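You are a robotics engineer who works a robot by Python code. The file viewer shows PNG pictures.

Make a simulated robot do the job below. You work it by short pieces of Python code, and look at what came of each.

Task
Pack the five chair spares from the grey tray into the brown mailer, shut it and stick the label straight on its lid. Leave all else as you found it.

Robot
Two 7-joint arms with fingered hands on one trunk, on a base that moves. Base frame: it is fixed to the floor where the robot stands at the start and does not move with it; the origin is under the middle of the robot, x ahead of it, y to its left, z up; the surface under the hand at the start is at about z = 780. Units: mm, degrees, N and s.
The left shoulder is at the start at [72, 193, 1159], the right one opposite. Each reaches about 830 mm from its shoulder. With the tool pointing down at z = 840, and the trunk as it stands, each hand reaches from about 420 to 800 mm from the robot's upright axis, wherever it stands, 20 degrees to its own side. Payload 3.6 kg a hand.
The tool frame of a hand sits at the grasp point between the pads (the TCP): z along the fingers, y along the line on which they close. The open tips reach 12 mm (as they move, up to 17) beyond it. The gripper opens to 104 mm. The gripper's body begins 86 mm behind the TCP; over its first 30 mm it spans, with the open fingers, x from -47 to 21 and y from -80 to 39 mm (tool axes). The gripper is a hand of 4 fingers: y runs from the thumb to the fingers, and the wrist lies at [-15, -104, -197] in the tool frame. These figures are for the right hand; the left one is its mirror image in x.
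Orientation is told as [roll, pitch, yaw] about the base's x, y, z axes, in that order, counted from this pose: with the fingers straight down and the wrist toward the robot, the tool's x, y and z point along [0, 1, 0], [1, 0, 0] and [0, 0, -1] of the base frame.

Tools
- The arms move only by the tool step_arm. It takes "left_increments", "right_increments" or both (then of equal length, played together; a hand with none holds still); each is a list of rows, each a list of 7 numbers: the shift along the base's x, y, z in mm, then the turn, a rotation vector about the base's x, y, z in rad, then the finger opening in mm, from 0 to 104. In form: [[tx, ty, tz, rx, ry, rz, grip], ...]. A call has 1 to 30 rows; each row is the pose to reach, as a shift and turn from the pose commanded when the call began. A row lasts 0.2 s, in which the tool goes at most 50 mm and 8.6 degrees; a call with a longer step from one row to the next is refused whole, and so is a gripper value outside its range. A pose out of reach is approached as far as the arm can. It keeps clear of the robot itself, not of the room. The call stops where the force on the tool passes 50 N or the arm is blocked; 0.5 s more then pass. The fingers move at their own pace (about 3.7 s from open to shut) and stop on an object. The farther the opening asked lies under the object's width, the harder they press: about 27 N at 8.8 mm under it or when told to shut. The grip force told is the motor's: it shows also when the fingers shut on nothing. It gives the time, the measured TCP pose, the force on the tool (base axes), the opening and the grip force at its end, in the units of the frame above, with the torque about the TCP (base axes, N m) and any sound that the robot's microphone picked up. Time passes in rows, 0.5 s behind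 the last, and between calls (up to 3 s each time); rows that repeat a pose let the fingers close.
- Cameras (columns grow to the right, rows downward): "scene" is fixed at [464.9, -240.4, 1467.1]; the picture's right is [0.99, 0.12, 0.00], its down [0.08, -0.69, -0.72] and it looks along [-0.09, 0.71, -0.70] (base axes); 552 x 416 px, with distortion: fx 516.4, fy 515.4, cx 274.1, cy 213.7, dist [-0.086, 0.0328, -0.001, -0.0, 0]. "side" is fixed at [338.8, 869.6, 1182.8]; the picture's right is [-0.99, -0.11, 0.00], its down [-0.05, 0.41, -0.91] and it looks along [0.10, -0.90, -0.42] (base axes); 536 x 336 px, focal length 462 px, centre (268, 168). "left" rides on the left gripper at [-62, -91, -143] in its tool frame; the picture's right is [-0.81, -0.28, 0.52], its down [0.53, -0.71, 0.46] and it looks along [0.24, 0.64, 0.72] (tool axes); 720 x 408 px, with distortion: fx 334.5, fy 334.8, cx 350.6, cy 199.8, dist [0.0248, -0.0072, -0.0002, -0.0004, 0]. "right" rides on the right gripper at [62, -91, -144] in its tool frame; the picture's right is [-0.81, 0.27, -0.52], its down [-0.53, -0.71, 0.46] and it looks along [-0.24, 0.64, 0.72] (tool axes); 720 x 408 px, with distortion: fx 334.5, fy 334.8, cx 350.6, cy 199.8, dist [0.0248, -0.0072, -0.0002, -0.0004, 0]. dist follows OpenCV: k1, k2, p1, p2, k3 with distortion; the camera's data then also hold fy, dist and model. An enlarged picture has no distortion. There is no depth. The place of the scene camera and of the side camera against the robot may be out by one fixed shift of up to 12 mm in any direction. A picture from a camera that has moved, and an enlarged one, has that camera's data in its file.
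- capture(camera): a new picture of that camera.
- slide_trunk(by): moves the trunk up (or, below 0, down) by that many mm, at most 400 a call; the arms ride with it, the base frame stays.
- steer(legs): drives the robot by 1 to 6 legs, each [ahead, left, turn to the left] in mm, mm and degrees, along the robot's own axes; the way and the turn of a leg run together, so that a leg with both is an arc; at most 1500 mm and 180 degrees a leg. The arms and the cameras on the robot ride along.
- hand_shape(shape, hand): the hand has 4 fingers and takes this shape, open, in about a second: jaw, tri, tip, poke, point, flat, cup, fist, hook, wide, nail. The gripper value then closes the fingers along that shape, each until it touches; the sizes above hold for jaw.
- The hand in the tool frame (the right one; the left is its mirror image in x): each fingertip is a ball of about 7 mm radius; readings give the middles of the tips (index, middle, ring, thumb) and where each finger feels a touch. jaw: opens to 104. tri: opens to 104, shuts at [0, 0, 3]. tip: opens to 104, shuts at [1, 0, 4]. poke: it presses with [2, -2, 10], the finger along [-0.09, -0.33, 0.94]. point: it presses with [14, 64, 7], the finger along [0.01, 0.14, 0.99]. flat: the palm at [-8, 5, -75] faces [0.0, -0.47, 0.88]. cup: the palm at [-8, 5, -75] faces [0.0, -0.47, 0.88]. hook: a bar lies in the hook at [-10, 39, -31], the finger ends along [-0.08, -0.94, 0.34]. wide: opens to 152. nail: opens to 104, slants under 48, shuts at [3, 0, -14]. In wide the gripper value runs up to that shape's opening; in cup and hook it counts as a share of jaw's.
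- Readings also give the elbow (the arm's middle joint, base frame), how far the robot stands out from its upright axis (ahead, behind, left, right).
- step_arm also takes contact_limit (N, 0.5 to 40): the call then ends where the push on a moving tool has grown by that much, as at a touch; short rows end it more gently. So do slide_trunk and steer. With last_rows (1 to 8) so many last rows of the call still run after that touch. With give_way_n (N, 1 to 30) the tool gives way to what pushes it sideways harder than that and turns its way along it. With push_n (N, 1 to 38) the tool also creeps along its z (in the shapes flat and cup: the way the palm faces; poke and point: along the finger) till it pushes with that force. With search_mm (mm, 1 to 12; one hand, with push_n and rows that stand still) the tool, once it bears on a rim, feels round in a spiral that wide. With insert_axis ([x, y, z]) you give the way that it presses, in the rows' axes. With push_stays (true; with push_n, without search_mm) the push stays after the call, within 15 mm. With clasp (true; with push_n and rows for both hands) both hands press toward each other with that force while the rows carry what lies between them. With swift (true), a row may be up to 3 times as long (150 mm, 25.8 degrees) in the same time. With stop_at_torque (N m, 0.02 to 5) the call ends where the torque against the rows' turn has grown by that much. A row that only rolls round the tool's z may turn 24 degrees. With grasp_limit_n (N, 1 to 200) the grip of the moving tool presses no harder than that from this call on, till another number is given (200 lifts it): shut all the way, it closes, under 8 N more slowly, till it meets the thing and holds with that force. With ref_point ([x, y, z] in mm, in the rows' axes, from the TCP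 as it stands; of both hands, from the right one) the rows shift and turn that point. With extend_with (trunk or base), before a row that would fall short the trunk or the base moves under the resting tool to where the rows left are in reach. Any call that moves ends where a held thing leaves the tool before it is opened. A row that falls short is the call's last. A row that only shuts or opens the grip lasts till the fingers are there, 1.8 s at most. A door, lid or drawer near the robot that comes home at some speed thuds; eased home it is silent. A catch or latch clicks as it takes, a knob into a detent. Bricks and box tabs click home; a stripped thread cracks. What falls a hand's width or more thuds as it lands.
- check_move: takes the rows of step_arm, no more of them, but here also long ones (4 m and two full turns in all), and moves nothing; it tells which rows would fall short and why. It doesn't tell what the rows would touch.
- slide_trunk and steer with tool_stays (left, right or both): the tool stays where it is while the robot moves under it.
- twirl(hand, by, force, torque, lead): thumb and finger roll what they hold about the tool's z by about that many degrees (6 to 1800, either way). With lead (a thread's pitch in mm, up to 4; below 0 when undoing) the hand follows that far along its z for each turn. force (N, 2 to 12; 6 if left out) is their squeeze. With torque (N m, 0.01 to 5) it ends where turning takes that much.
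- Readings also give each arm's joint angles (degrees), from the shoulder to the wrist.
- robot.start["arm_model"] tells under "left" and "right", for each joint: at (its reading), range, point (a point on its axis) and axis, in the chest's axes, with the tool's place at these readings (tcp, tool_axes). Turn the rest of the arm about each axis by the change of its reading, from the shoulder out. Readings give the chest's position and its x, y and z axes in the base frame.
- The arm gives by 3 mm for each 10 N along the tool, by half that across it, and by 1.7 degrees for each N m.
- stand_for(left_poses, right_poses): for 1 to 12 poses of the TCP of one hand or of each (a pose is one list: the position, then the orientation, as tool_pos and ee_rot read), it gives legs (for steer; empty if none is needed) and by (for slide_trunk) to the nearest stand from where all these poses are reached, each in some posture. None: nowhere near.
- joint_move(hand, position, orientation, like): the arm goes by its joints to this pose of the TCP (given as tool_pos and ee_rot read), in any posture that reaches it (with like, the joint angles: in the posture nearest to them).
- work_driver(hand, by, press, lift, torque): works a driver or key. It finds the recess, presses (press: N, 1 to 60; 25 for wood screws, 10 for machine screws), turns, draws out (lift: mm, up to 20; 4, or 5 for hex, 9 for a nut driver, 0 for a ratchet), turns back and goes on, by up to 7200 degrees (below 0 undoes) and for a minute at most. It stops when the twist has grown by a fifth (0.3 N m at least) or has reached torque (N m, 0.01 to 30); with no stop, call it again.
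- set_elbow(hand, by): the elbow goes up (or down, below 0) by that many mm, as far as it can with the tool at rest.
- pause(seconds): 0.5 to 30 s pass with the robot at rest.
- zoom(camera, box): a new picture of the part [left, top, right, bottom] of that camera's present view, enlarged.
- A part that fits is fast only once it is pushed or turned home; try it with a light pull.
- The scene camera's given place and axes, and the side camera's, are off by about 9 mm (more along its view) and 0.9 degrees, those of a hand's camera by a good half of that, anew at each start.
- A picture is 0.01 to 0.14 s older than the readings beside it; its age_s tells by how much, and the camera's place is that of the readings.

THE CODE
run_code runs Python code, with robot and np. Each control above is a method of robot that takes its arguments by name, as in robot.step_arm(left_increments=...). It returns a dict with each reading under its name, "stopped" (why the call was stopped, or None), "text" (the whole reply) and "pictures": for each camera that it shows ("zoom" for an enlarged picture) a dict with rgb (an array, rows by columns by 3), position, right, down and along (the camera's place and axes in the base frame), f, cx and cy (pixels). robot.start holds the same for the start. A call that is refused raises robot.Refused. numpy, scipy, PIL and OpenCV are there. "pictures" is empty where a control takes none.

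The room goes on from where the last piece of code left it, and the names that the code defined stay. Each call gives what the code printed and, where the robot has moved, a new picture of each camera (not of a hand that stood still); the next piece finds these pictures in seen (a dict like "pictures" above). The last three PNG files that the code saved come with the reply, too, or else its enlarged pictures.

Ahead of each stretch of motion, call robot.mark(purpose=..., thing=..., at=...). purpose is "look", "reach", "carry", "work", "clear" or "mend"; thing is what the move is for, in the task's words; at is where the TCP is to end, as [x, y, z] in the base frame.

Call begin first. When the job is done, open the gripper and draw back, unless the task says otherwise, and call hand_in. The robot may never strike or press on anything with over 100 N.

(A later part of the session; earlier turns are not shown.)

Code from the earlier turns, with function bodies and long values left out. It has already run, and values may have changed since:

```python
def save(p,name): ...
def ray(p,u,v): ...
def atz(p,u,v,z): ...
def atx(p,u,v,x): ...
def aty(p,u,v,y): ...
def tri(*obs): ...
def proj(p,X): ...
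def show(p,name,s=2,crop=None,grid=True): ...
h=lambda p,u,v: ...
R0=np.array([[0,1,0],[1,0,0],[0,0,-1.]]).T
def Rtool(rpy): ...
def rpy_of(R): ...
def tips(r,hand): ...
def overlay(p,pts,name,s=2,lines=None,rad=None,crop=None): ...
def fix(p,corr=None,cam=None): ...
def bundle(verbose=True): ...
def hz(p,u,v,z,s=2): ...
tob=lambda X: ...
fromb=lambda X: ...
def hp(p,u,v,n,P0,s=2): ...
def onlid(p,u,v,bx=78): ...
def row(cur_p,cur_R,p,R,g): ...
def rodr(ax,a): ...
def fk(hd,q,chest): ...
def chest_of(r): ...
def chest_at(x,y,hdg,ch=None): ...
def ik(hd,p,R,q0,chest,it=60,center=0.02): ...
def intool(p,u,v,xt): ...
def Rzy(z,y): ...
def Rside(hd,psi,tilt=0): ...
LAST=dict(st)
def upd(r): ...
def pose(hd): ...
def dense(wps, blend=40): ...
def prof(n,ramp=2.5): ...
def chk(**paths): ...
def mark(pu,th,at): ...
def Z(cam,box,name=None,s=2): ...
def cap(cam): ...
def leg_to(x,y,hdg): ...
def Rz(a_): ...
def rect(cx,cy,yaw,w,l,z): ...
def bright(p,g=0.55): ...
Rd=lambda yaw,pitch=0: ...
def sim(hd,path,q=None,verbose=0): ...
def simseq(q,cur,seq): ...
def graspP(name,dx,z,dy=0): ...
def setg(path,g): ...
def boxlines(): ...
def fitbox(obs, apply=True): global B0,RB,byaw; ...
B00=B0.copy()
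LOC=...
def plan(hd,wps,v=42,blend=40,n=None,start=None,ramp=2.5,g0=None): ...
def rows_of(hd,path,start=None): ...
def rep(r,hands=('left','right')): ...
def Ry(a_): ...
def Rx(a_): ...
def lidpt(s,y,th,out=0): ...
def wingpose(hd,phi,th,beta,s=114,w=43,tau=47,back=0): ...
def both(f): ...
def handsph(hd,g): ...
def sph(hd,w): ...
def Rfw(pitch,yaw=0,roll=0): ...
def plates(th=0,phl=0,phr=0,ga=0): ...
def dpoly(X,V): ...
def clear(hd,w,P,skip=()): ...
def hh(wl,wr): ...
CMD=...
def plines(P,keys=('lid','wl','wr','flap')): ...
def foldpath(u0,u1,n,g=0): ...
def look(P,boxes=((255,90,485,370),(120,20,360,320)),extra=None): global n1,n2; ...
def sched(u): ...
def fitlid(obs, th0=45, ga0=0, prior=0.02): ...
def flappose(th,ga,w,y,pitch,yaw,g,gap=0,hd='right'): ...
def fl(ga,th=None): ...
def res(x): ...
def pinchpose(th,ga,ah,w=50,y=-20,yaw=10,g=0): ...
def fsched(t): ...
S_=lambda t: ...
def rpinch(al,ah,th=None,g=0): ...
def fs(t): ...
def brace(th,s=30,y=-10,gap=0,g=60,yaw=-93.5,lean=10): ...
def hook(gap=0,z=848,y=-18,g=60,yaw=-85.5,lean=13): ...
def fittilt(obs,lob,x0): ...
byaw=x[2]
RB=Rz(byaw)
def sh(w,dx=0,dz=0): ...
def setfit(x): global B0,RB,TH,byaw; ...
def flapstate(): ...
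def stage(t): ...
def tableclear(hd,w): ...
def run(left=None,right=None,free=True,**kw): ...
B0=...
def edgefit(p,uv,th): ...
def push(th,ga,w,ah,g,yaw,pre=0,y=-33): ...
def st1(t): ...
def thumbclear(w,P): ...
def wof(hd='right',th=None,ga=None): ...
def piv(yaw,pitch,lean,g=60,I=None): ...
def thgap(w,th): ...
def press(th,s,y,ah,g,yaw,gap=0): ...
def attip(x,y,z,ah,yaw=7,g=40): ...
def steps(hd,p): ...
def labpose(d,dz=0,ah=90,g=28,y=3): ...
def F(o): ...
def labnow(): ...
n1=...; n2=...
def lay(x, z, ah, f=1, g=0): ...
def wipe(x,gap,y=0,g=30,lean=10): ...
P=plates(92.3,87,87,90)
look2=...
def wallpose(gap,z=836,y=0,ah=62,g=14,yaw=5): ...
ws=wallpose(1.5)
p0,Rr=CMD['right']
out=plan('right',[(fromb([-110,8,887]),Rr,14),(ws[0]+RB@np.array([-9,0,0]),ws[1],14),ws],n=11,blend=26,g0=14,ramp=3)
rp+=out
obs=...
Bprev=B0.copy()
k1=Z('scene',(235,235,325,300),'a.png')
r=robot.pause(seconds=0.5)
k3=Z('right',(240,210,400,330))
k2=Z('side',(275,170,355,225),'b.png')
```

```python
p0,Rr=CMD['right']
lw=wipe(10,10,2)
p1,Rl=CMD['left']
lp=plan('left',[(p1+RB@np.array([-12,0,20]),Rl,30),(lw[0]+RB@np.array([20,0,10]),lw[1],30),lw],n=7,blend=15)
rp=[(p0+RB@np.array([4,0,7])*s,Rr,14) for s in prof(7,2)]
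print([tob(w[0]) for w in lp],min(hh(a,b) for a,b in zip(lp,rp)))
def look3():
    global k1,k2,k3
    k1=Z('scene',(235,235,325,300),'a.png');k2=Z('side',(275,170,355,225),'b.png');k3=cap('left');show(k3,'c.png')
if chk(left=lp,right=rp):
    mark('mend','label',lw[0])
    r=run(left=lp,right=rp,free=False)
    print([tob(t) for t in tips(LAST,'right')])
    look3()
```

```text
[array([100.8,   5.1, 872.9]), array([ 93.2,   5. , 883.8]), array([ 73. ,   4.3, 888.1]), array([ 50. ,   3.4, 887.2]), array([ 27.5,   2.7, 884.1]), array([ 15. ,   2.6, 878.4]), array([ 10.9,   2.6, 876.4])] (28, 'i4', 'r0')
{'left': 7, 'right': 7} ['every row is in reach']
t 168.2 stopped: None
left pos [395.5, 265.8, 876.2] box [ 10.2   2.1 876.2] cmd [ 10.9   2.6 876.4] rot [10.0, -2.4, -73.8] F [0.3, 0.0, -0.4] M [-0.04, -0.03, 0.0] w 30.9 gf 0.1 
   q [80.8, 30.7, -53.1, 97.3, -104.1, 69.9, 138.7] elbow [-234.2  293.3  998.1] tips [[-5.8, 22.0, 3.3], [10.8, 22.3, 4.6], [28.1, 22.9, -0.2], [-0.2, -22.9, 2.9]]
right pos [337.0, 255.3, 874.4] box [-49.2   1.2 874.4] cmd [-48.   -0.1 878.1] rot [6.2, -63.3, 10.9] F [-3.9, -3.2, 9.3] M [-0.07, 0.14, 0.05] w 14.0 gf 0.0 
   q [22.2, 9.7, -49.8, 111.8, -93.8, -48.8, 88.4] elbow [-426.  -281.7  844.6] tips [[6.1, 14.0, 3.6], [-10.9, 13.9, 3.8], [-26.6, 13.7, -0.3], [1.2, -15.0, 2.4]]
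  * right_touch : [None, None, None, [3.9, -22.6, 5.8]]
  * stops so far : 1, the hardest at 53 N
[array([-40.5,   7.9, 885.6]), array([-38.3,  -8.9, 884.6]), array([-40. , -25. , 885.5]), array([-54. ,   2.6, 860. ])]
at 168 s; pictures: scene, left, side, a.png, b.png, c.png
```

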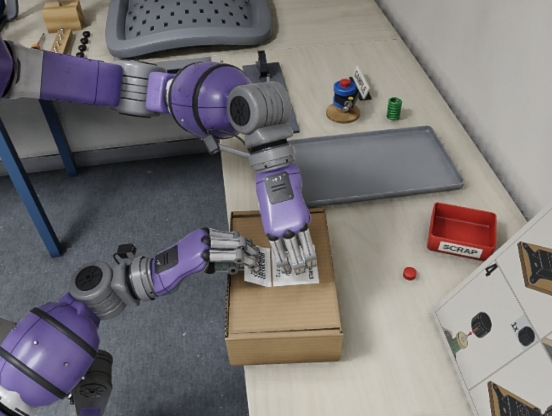

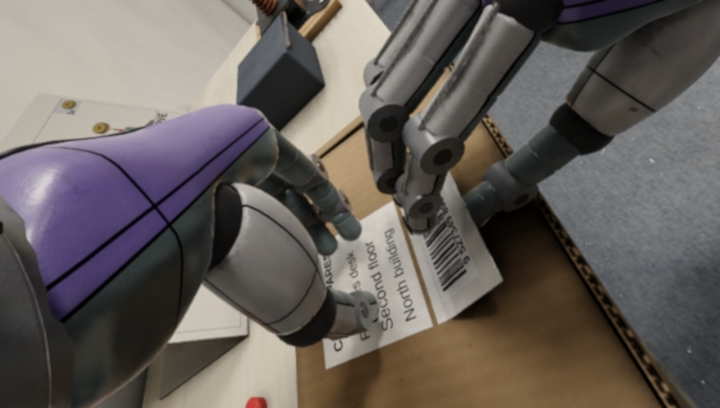

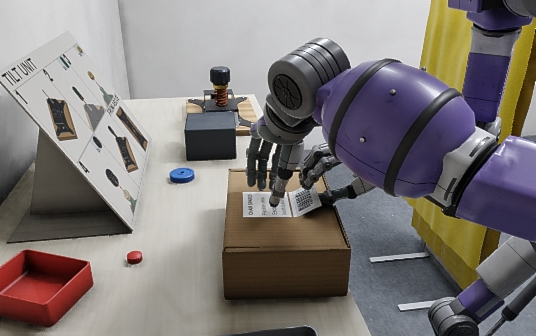

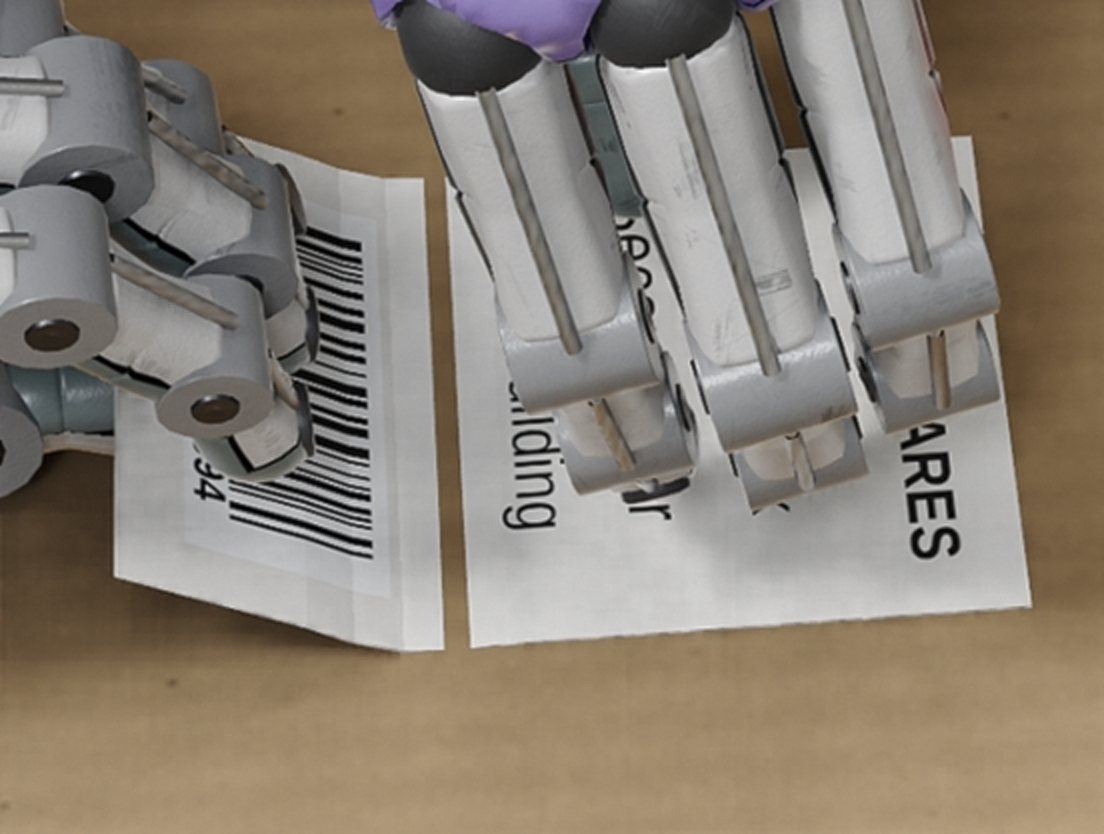

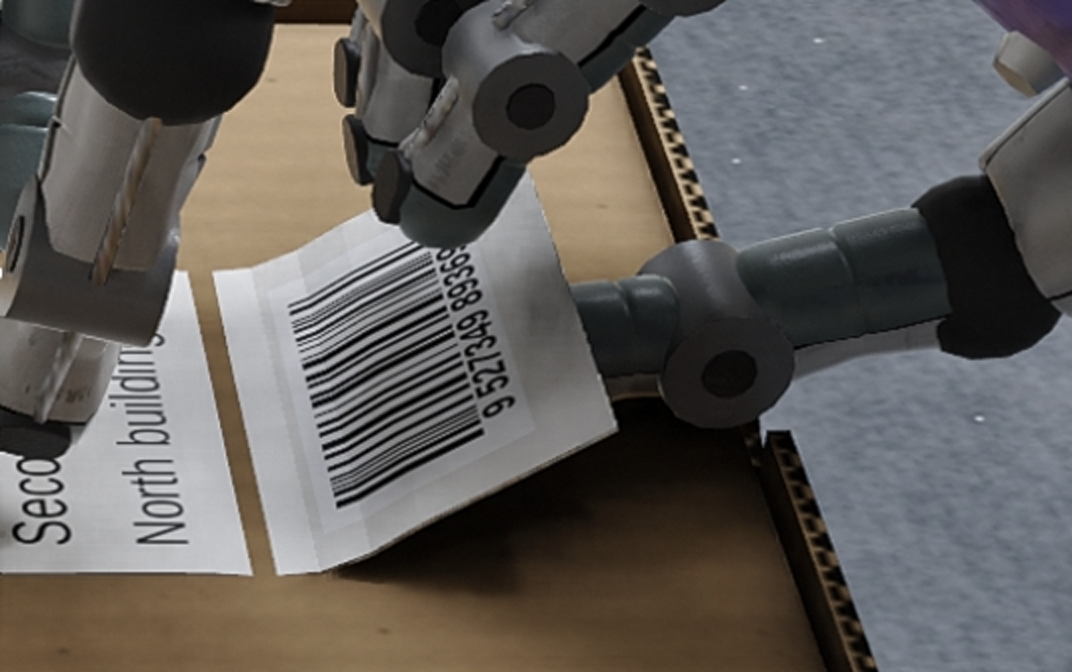

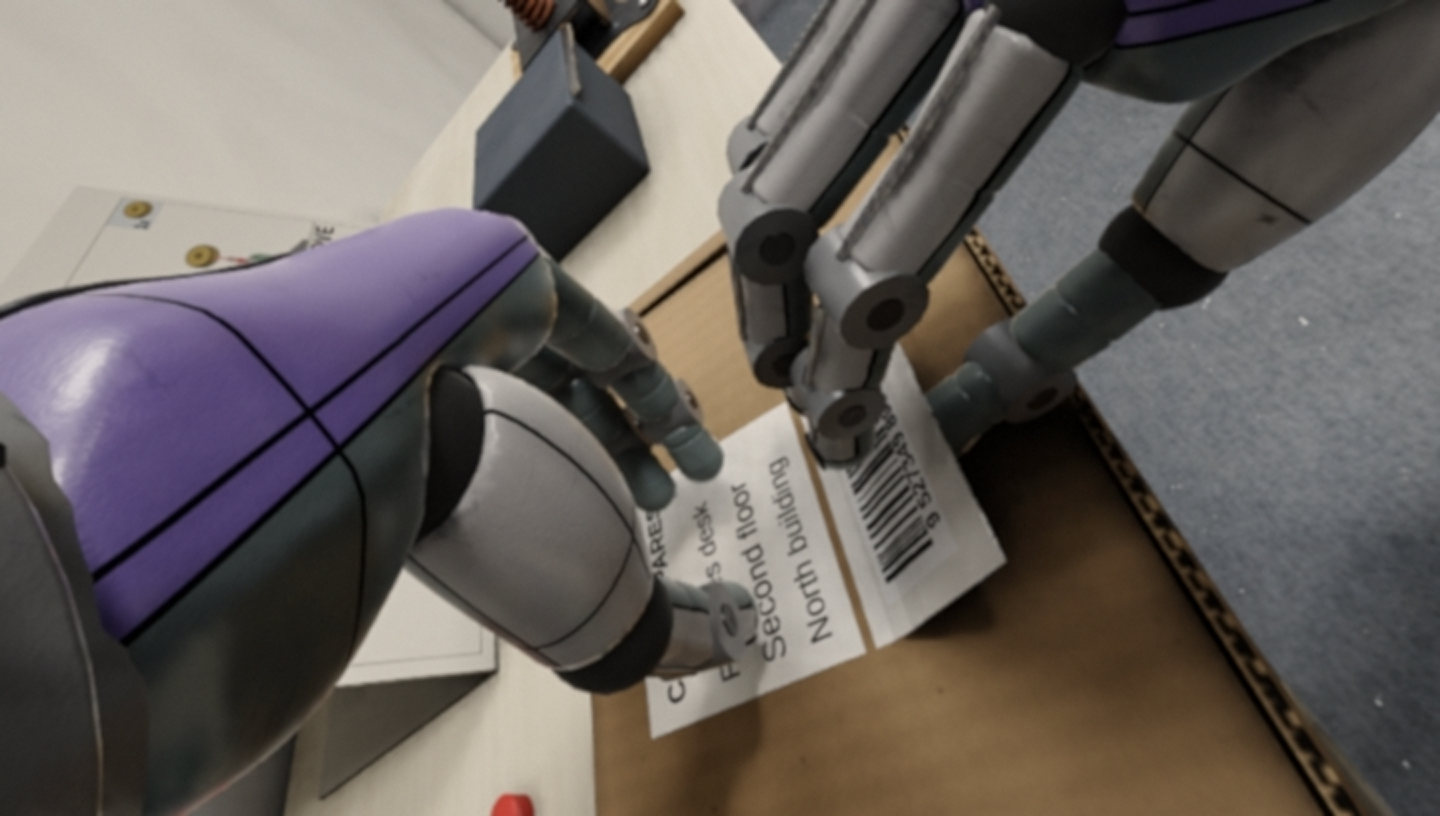

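```python
p0,Rr=CMD['right']
lw=wipe(3,0.5,3)
lp=plan('left',[lw],n=3,ramp=1.5)
rp=[(p0+RB@np.array([-2.2,-1.0,5])*s,Rr,14) for s in prof(3,1.5)]
print(min(hh(a,b) for a,b in zip(lp,rp)))
if chk(left=lp,right=rp):
    mark('mend','label',lw[0])
    r=run(left=lp,right=rp,free=False)
    print([tob(t) for t in tips(LAST,'right')])
    look3()
```

```text
(21, 'i6', 'r0')
{'left': 3, 'right': 3} ['every row is in reach']
t 169.3 stopped: None
left pos [390.0, 267.3, 867.6] box [  5.    4.5 867.6] cmd [  3.9   3.6 866.6] rot [10.1, -2.4, -73.8] F [0.7, -0.4, 4.4] M [0.15, -0.01, 0.0] w 31.3 gf 0.1 
   q [79.5, 31.5, -53.3, 98.5, -104.8, 69.0, 138.7] elbow [-239.5  296.5  996.7] tips [[-5.8, 22.0, 3.3], [10.8, 22.3, 4.6], [28.1, 22.9, -0.2], [2.2, -20.9, 3.1]]
right pos [336.9, 255.1, 879.0] box [-49.4   1.  879. ] cmd [-50.2  -1.1 883.1] rot [6.0, -63.3, 11.0] F [1.5, 0.3, 5.0] M [0.05, -0.02, 0.0] w 16.0 gf 0.0 
   q [22.1, 9.6, -49.8, 112.4, -93.7, -48.8, 87.7] elbow [-427.8 -281.6  846.7] tips [[6.1, 14.0, 3.6], [-10.9, 13.9, 3.8], [-26.6, 13.7, -0.3], [1.1, -19.1, 4.5]]
  * left_touch : [None, None, None, [-1.6, -25.0, 11.6]]
  * right_touch : [None, None, None, [4.3, -27.4, 6.1]]
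  * stops so far : 1, the hardest at 53 N
[array([-40.6,   7.7, 890.2]), array([-38.4,  -9.1, 889.2]), array([-40.2, -25.2, 890.1]), array([-54.1,   2.5, 860. ])]
at 169 s; pictures: scene, right, left, side, a.png, b.png, c.png
```

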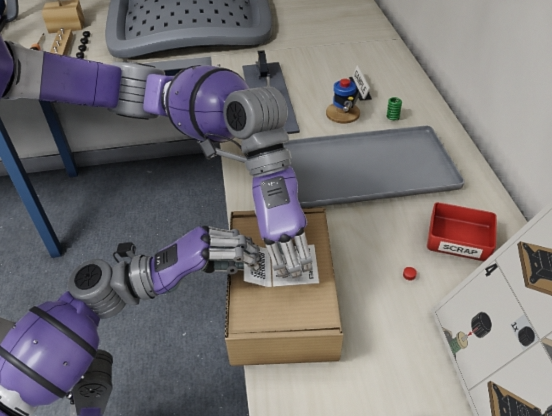

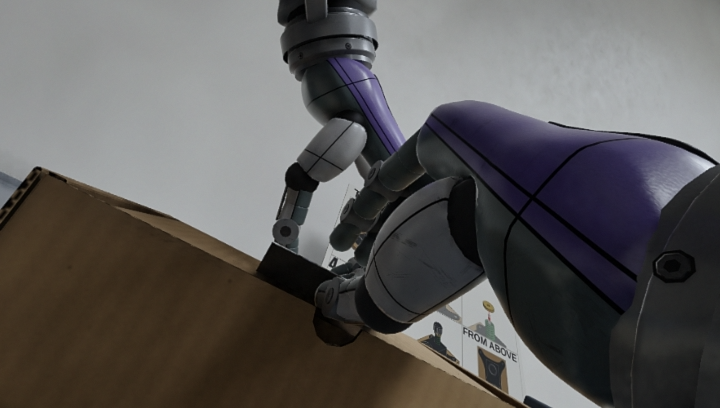

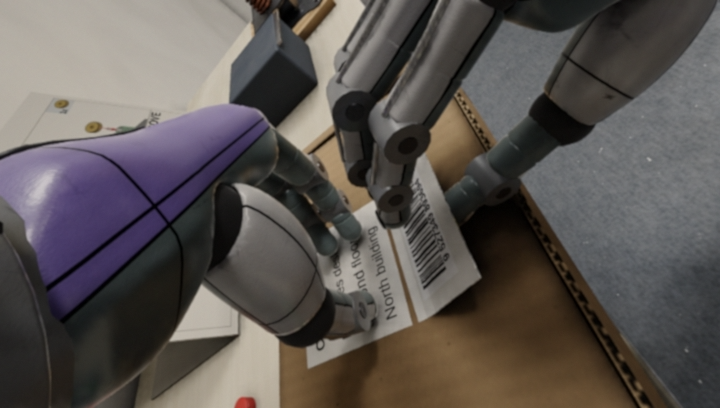

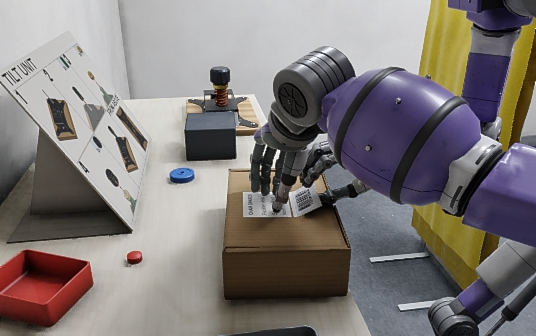

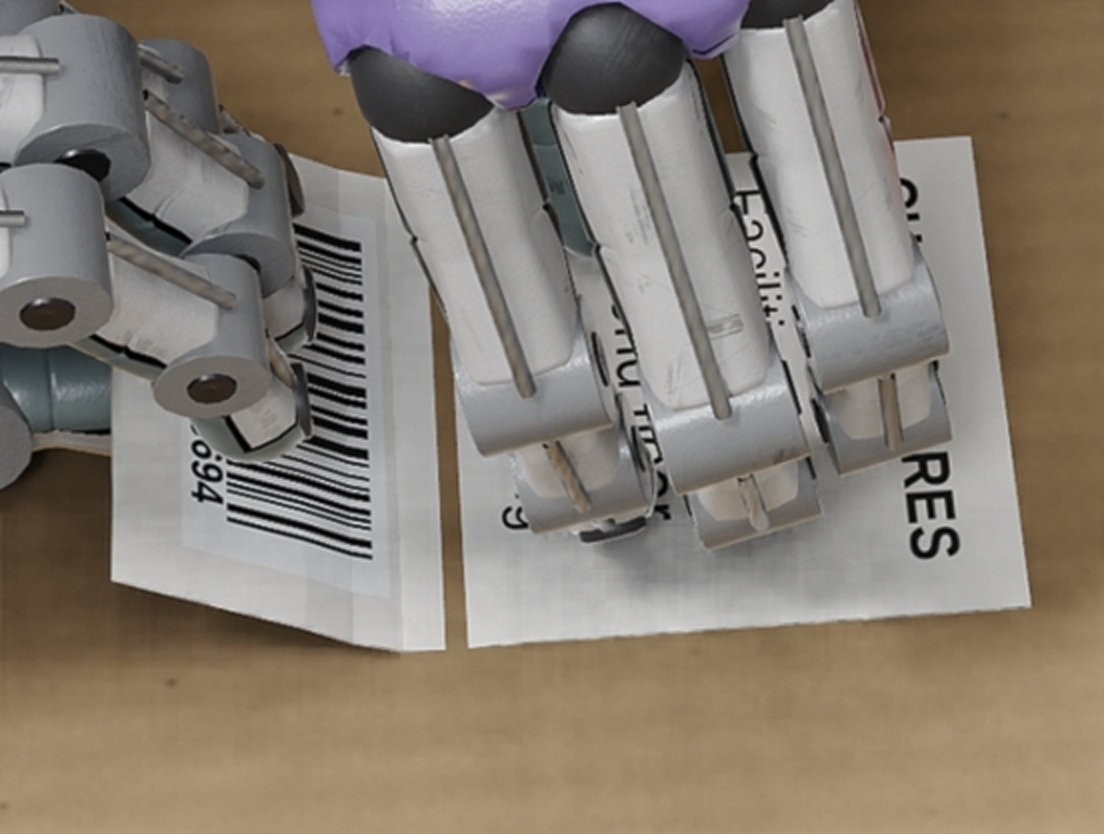

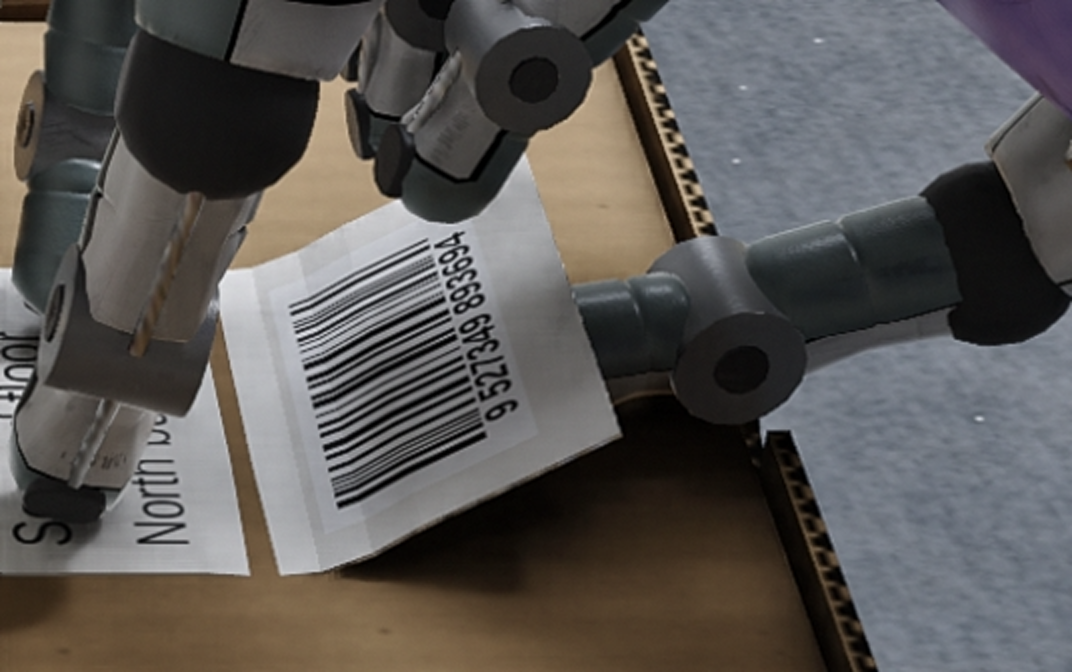

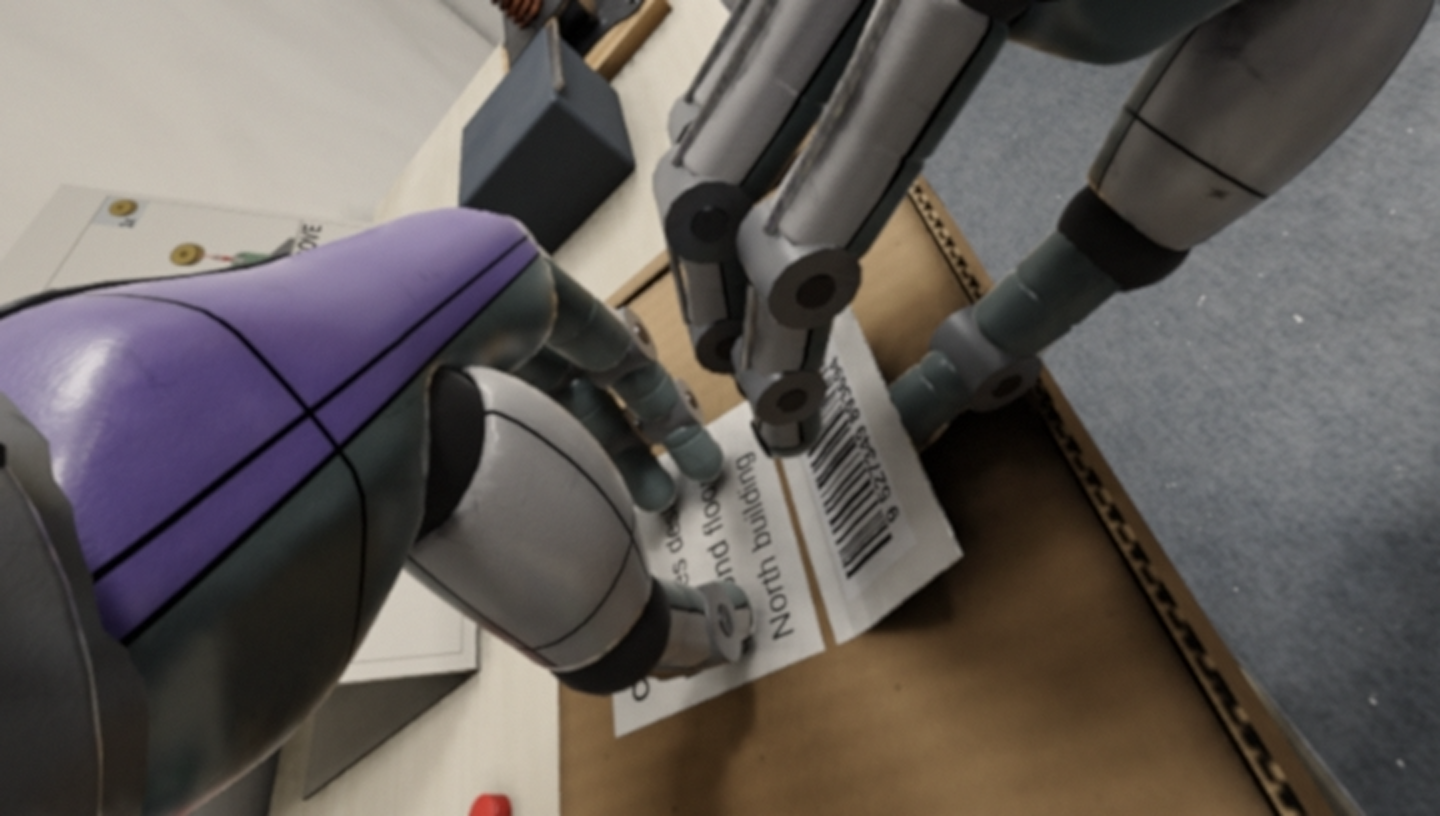

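```python
def wipe(x,gap,y=0,g=30,lean=10,pit=0.8):
    R=Ry(-lean)@Rz(-83)@Ry(pit)@R0;zl=857.3-(78.5-x)*np.tan(np.radians(2.4))
    return fromb(np.array([x,y,zl+gap])-R@np.array([-3,0,11.6])),RB@R,g
lp=[wipe(3,-1.5,3,pit=0),wipe(3,-3,3),wipe(3,-3,3)]
mark('mend','label',lp[-1][0])
r=run(left=lp,free=False,push_n=15,push_stays=True)
p0,Rr=CMD['right']
rp=[(p0+RB@np.array([-a,0,b]),Rr,14) for a,b in[(1.5,2),(4,4),(7,6),(10,7.5),(13,9)]]
mark('mend','label',rp[-1][0])
r=run(right=rp,free=False,contact_limit=9)
print([tob(t) for t in tips(LAST,'right')],LAST['left_ft_force'],tob(pose('left')[0]))
look3()
```

```text
t 170.4 stopped: None
left pos [391.9, 264.8, 867.5] box [  6.5   1.7 867.5] cmd [  6.5   1.7 867.5] rot [10.4, -1.0, -74.0] F [-0.7, 0.8, 16.2] M [0.01, 0.09, -0.1] w 29.3 gf 0.0 
   q [80.3, 30.6, -54.1, 98.1, -105.9, 70.0, 139.5] elbow [-236.9  292.5  994.1] tips [[-6.1, 21.0, 3.6], [10.8, 22.3, 4.6], [28.1, 22.9, -0.2], [1.6, -23.9, 3.5]]
  * left_still pressing with : 15
  * left_touch : [[-9.5, 22.3, 11.8], None, None, [-2.1, -27.2, 11.7]]
  * right_touch : [None, None, None, [3.7, -26.4, 6.4]]
  * stops so far : 1, the hardest at 53 N
t 172.6 stopped: None
right pos [323.2, 251.6, 884.8] box [-63.4  -0.2 884.8] cmd [-63.2  -1.1 892.1] rot [6.0, -63.2, 11.2] F [0.2, 0.1, 0.3] M [-0.02, -0.01, -0.02] w 14.2 gf 0.0 
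   q [20.3, 9.8, -50.6, 115.0, -93.9, -49.2, 85.8] elbow [-433.9 -285.4  848.7] tips [[6.1, 14.0, 3.6], [-10.9, 13.9, 3.8], [-26.6, 13.7, -0.3], [-0.9, -15.3, 3.0]]
  * left_still pressing with : 15
  * left_touch : [[-9.8, 22.7, 11.8], None, None, [-4.2, -26.1, 12.2]]
  * stops so far : 1, the hardest at 53 N
[array([-54.7,   6.5, 896. ]), array([-52.5, -10.3, 895. ]), array([-54.2, -26.4, 895.9]), array([-67.6,  -0.9, 869.8])] [-0.5, 1.2, 16.2] [  6.2   3.9 866.1]
at 173 s; pictures: scene, right, side, a.png, b.png, c.png
```

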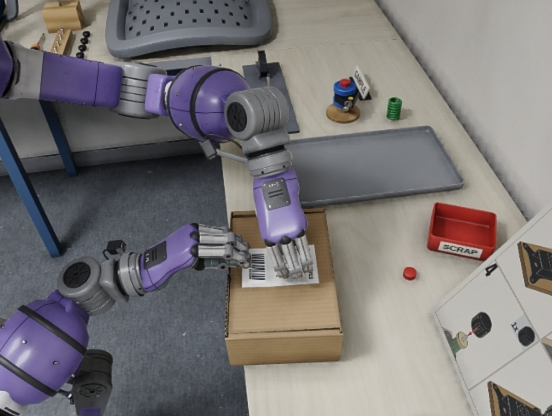

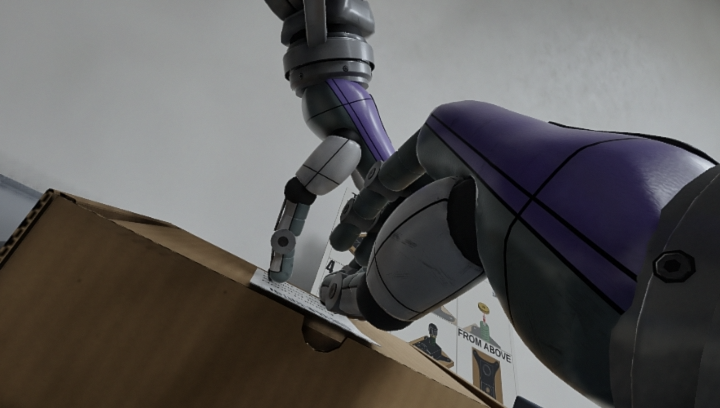

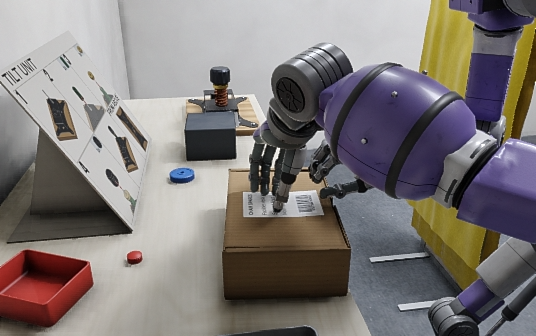

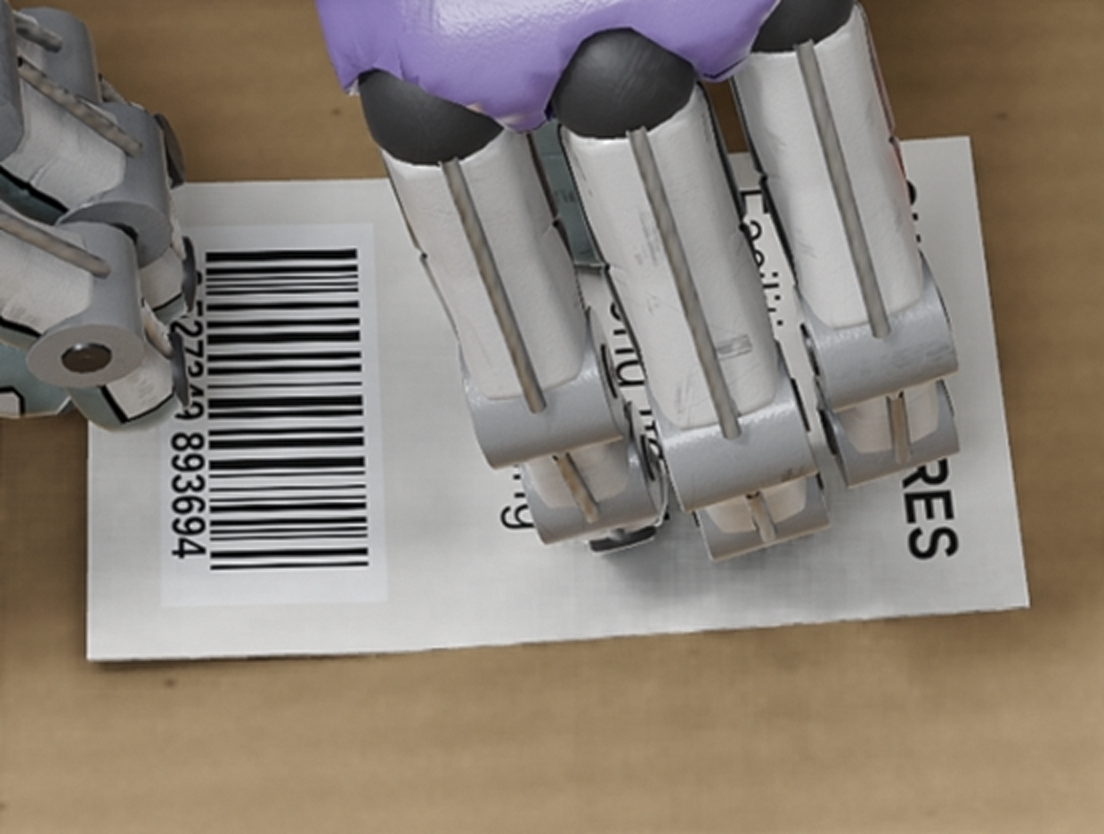

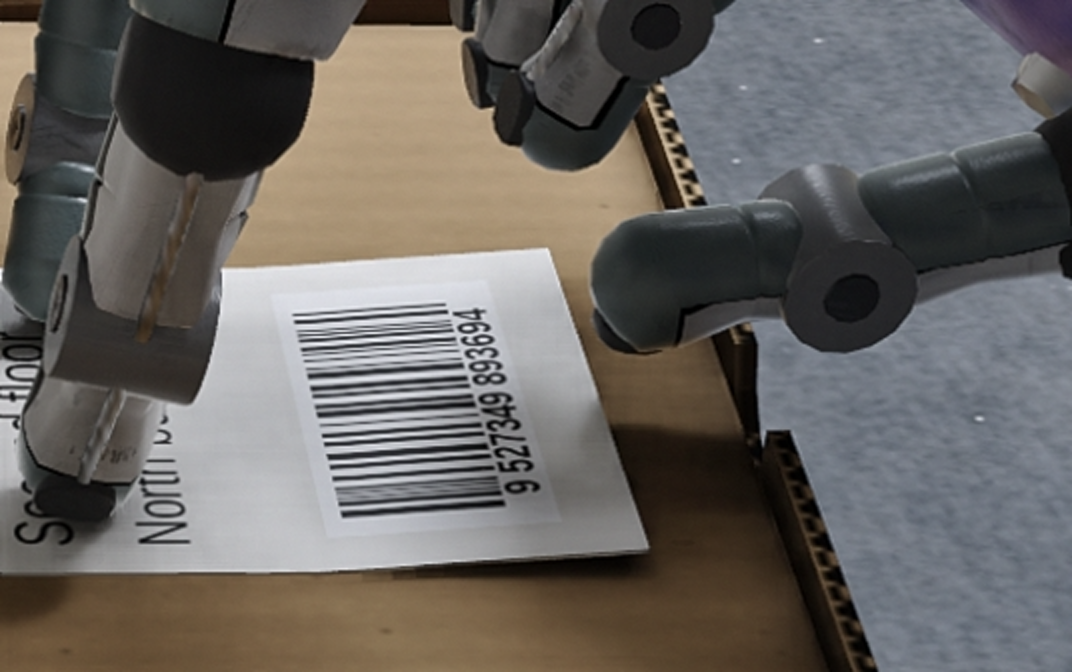

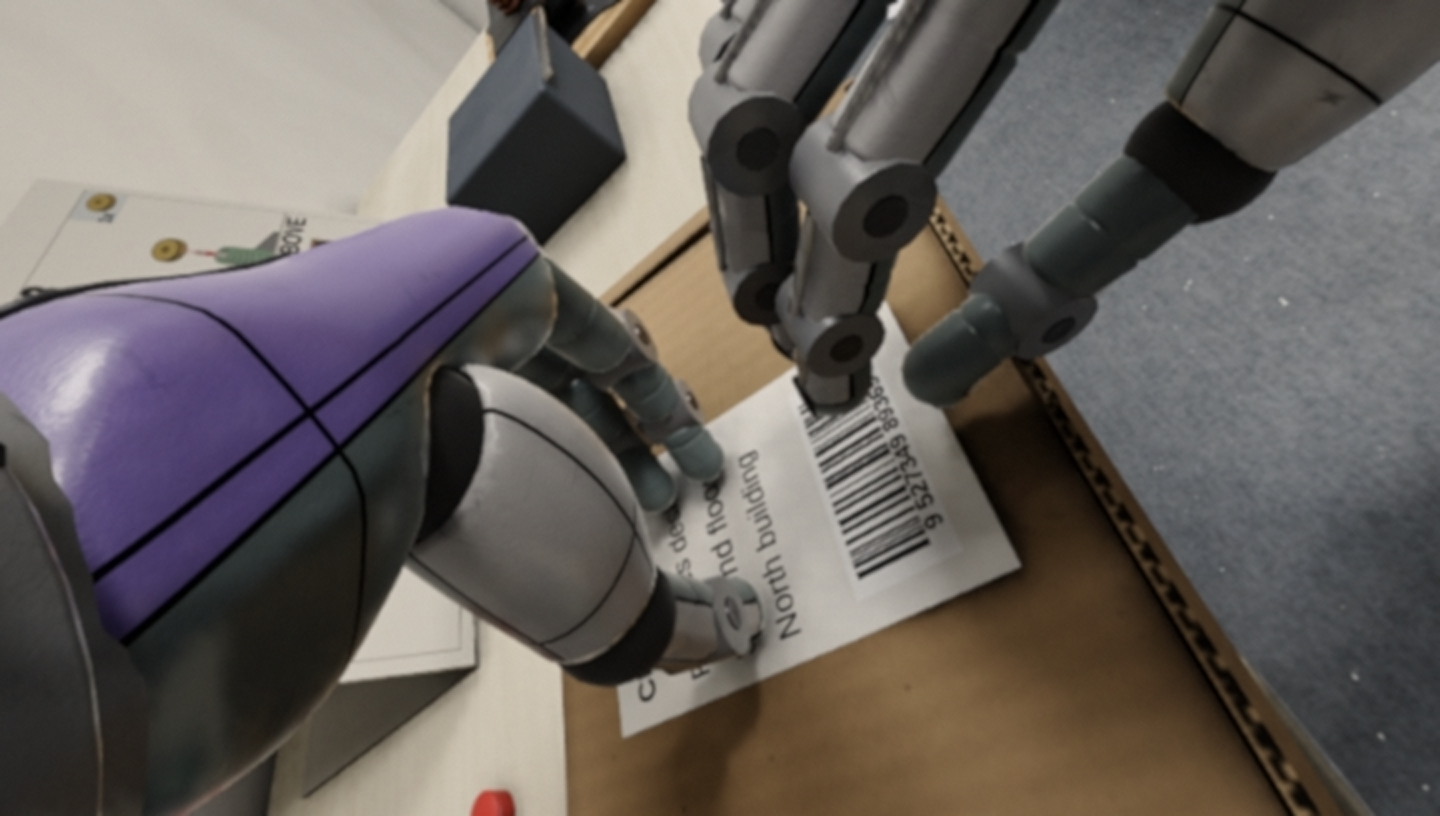

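```python
CMD['right']=pose('right');CMD['left']=pose('left')
ws=wallpose(1.5,z=834,y=-6,yaw=6);print(tob(ws[0]))
p0,Rr=CMD['right']
rp=plan('right',[(fromb([-111,2,888]),Rr,14),(ws[0]+RB@np.array([-9,0,0]),ws[1],14),ws],n=10,blend=24,g0=14,ramp=3)
P=plates(92.3,87,87,90)
for w in rp: print(tob(w[0]),clear('right',w,P,skip=('table',))[0],tableclear('right',w))
if chk(right=rp):
    mark('mend','mailer',ws[0])
    r=run(right=rp)
    print([tob(t) for t in tips(LAST,'right')],LAST['left_ft_force'],[tob(t) for t in tips(LAST,'left')])
    n1=Z('scene',(190,190,370,375),'a.png');n2=Z('side',(200,150,400,310),'b.png')
```

```text
[-99.8   4.5 824.6]
[-66.3  -0.1 885. ] (3.8, 'front', 't1') (80.4, 't1')
[-74.9   0.3 885.6] (4.7, 'front', 't0') (81.3, 't0')
[-89.1   1.  886.5] (11.7, 'front', 't0') (83.9, 't0')
[-102.3    1.8  883.6] (21.1, 'front', 't0') (84.7, 't0')
[-109.2    2.5  874.1] (25.4, 'front', 't0') (78.6, 't0')
[-110.     3.2  858.5] (15.4, 'front', 'm0') (65.3, 't0')
[-109.4    3.9  841.3] (11.0, 'front', 'm0') (51.1, 't0')
[-108.7    4.4  827.2] (10.4, 'front', 'm0') (40.7, 't0')
[-102.7    4.5  824.6] (4.4, 'front', 'm0') (34.4, 't0')
[-99.8   4.5 824.6] (1.5, 'front', 'm0') (32.3, 't0')
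{'right': 10} ['every row is in reach']
t 175.1 stopped: None
right pos [286.9, 251.7, 824.2] box [-99.2   5.8 824.2] cmd [-99.6   5.  824.4] rot [6.2, -61.9, 9.6] F [-1.2, -0.5, -0.1] M [-0.02, -0.01, -0.04] w 14.4 gf 0.0 
   q [17.6, 10.3, -55.3, 105.4, -104.1, -56.7, 98.4] elbow [-454.  -289.2  850.5] tips [[6.1, 14.0, 3.6], [-11.4, 12.9, 3.2], [-26.6, 13.7, -0.3], [-0.9, -15.3, 3.0]]
  * left_still pressing with : 15
  * left_touch : [[-9.9, 23.5, 11.3], None, None, [-4.1, -24.8, 12.3]]
  * right_touch : [None, [-15.8, 17.5, 7.9], None, None]
  * stops so far : 1, the hardest at 53 N
[array([-90.1,  12.3, 835.2]), array([-89.2,  -5.1, 833.5]), array([-90.4, -20.6, 835.1]), array([-103.7,    5.2,  809.3])] [0.5, 2.5, 14.8] [array([  4.2, -19.1, 860.5]), array([ 20.1, -17.4, 863.7]), array([ 36.2, -15.9, 871.5]), array([  2.9,  26.5, 862.2])]
at 175 s; pictures: scene, right, side, a.png, b.png
```

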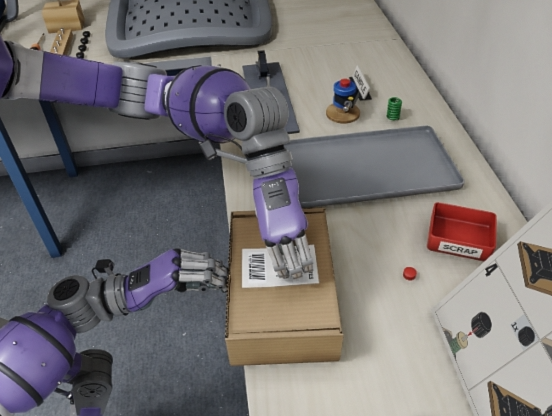

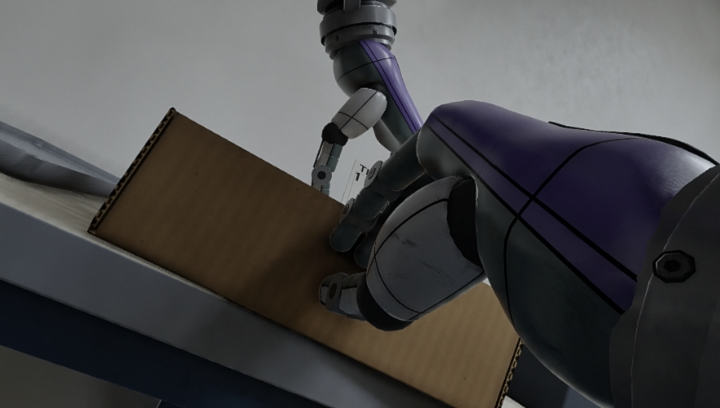

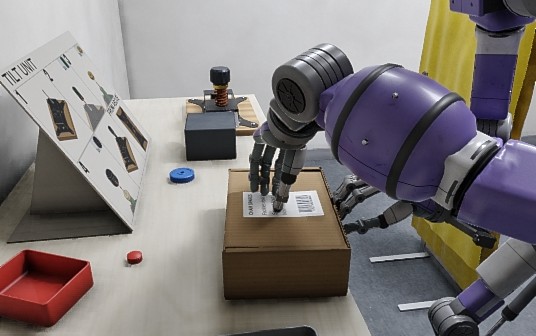

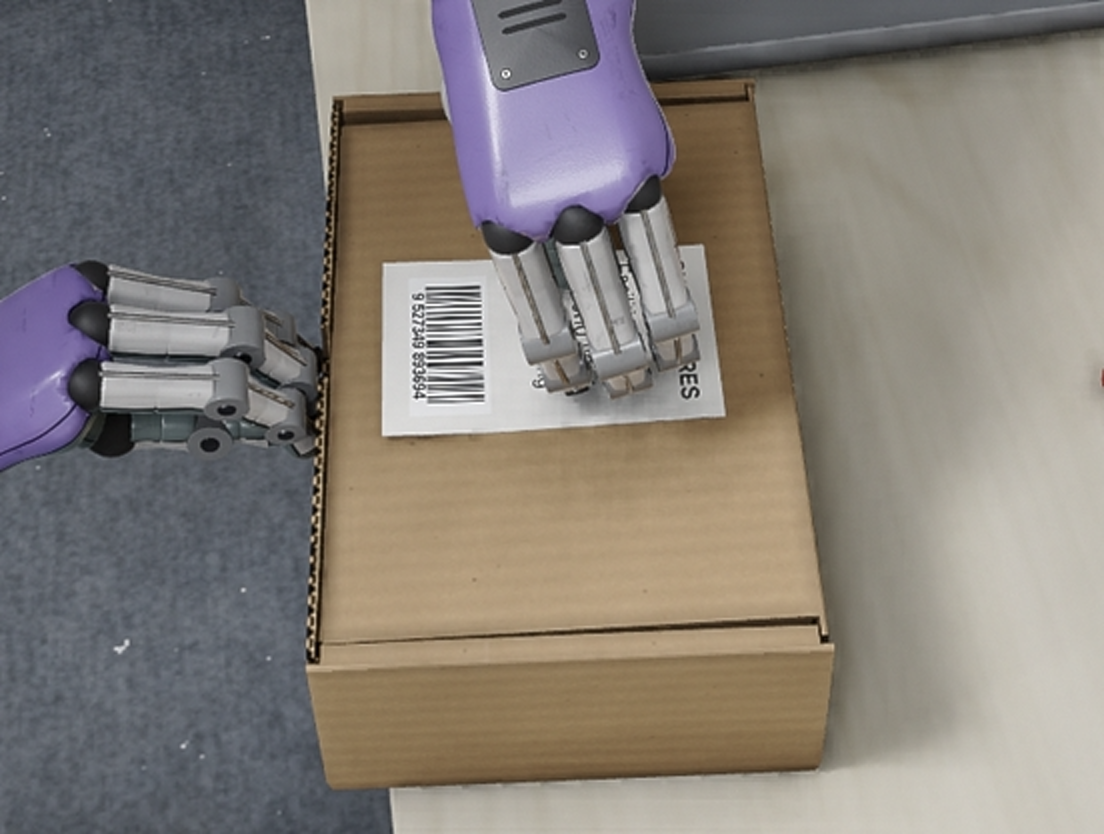

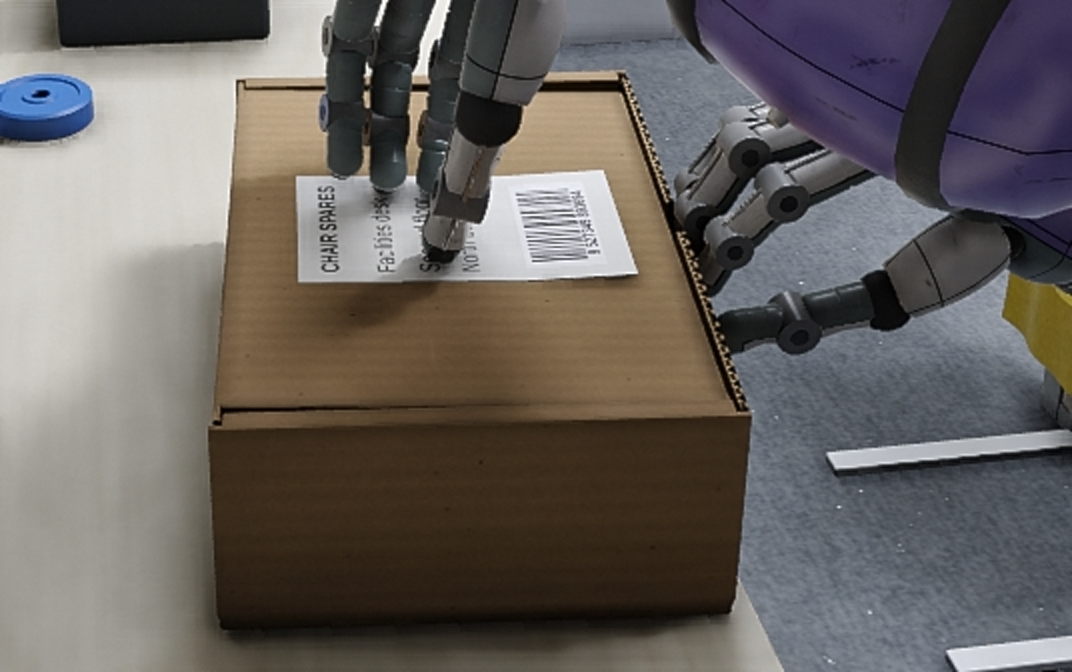

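```python
CMD['left']=pose('left');p1,Rl=CMD['left']
lp=[(p1+RB@np.array([-54,0,-2.3])*s,Rl,30) for s in prof(12,3)]
print(min(hh(w,(*CMD['right'],14)) for w in lp))
if chk(left=lp):
    mark('work','label',lp[-1][0])
    r=run(left=lp,free=False,push_n=9)
    print([tob(t) for t in tips(LAST,'left')],LAST['right_ft_force'])
    n1=Z('scene',(190,190,370,375),'a.png');k2=Z('side',(235,170,355,235),'b.png');k3=cap('left');show(k3,'c.png')
```

```text
(28, 'i0', 'm3')
{'left': 12} ['every row is in reach']
t 178.0 stopped: None
left pos [340.2, 258.6, 865.7] box [-45.5   4.  865.7] cmd [-45.5   4.  865.7] rot [10.5, -1.1, -73.6] F [2.8, 1.0, 10.6] M [-0.08, 0.01, 0.0] w 31.8 gf 0.0 
   q [75.3, 36.3, -53.7, 111.8, -109.5, 69.6, 147.4] elbow [-264.6  316.9  990.2] tips [[-5.7, 22.7, 4.1], [10.8, 22.3, 4.6], [28.1, 22.9, -0.2], [0.1, -24.8, 2.9]]
  * left_touch : [[-9.3, 23.6, 12.3], None, None, [-2.8, -27.8, 11.7]]
  * right_touch : [None, [-16.3, 19.8, 7.7], None, None]
  * stops so far : 1, the hardest at 53 N
[array([-47.5, -19.3, 861.1]), array([-31.4, -16.8, 863.6]), array([-15.3, -15.3, 871.5]), array([-48. ,  28.6, 862.4])] [-4.6, -1.6, -0.1]
at 178 s; pictures: scene, left, side, a.png, b.png, c.png
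```

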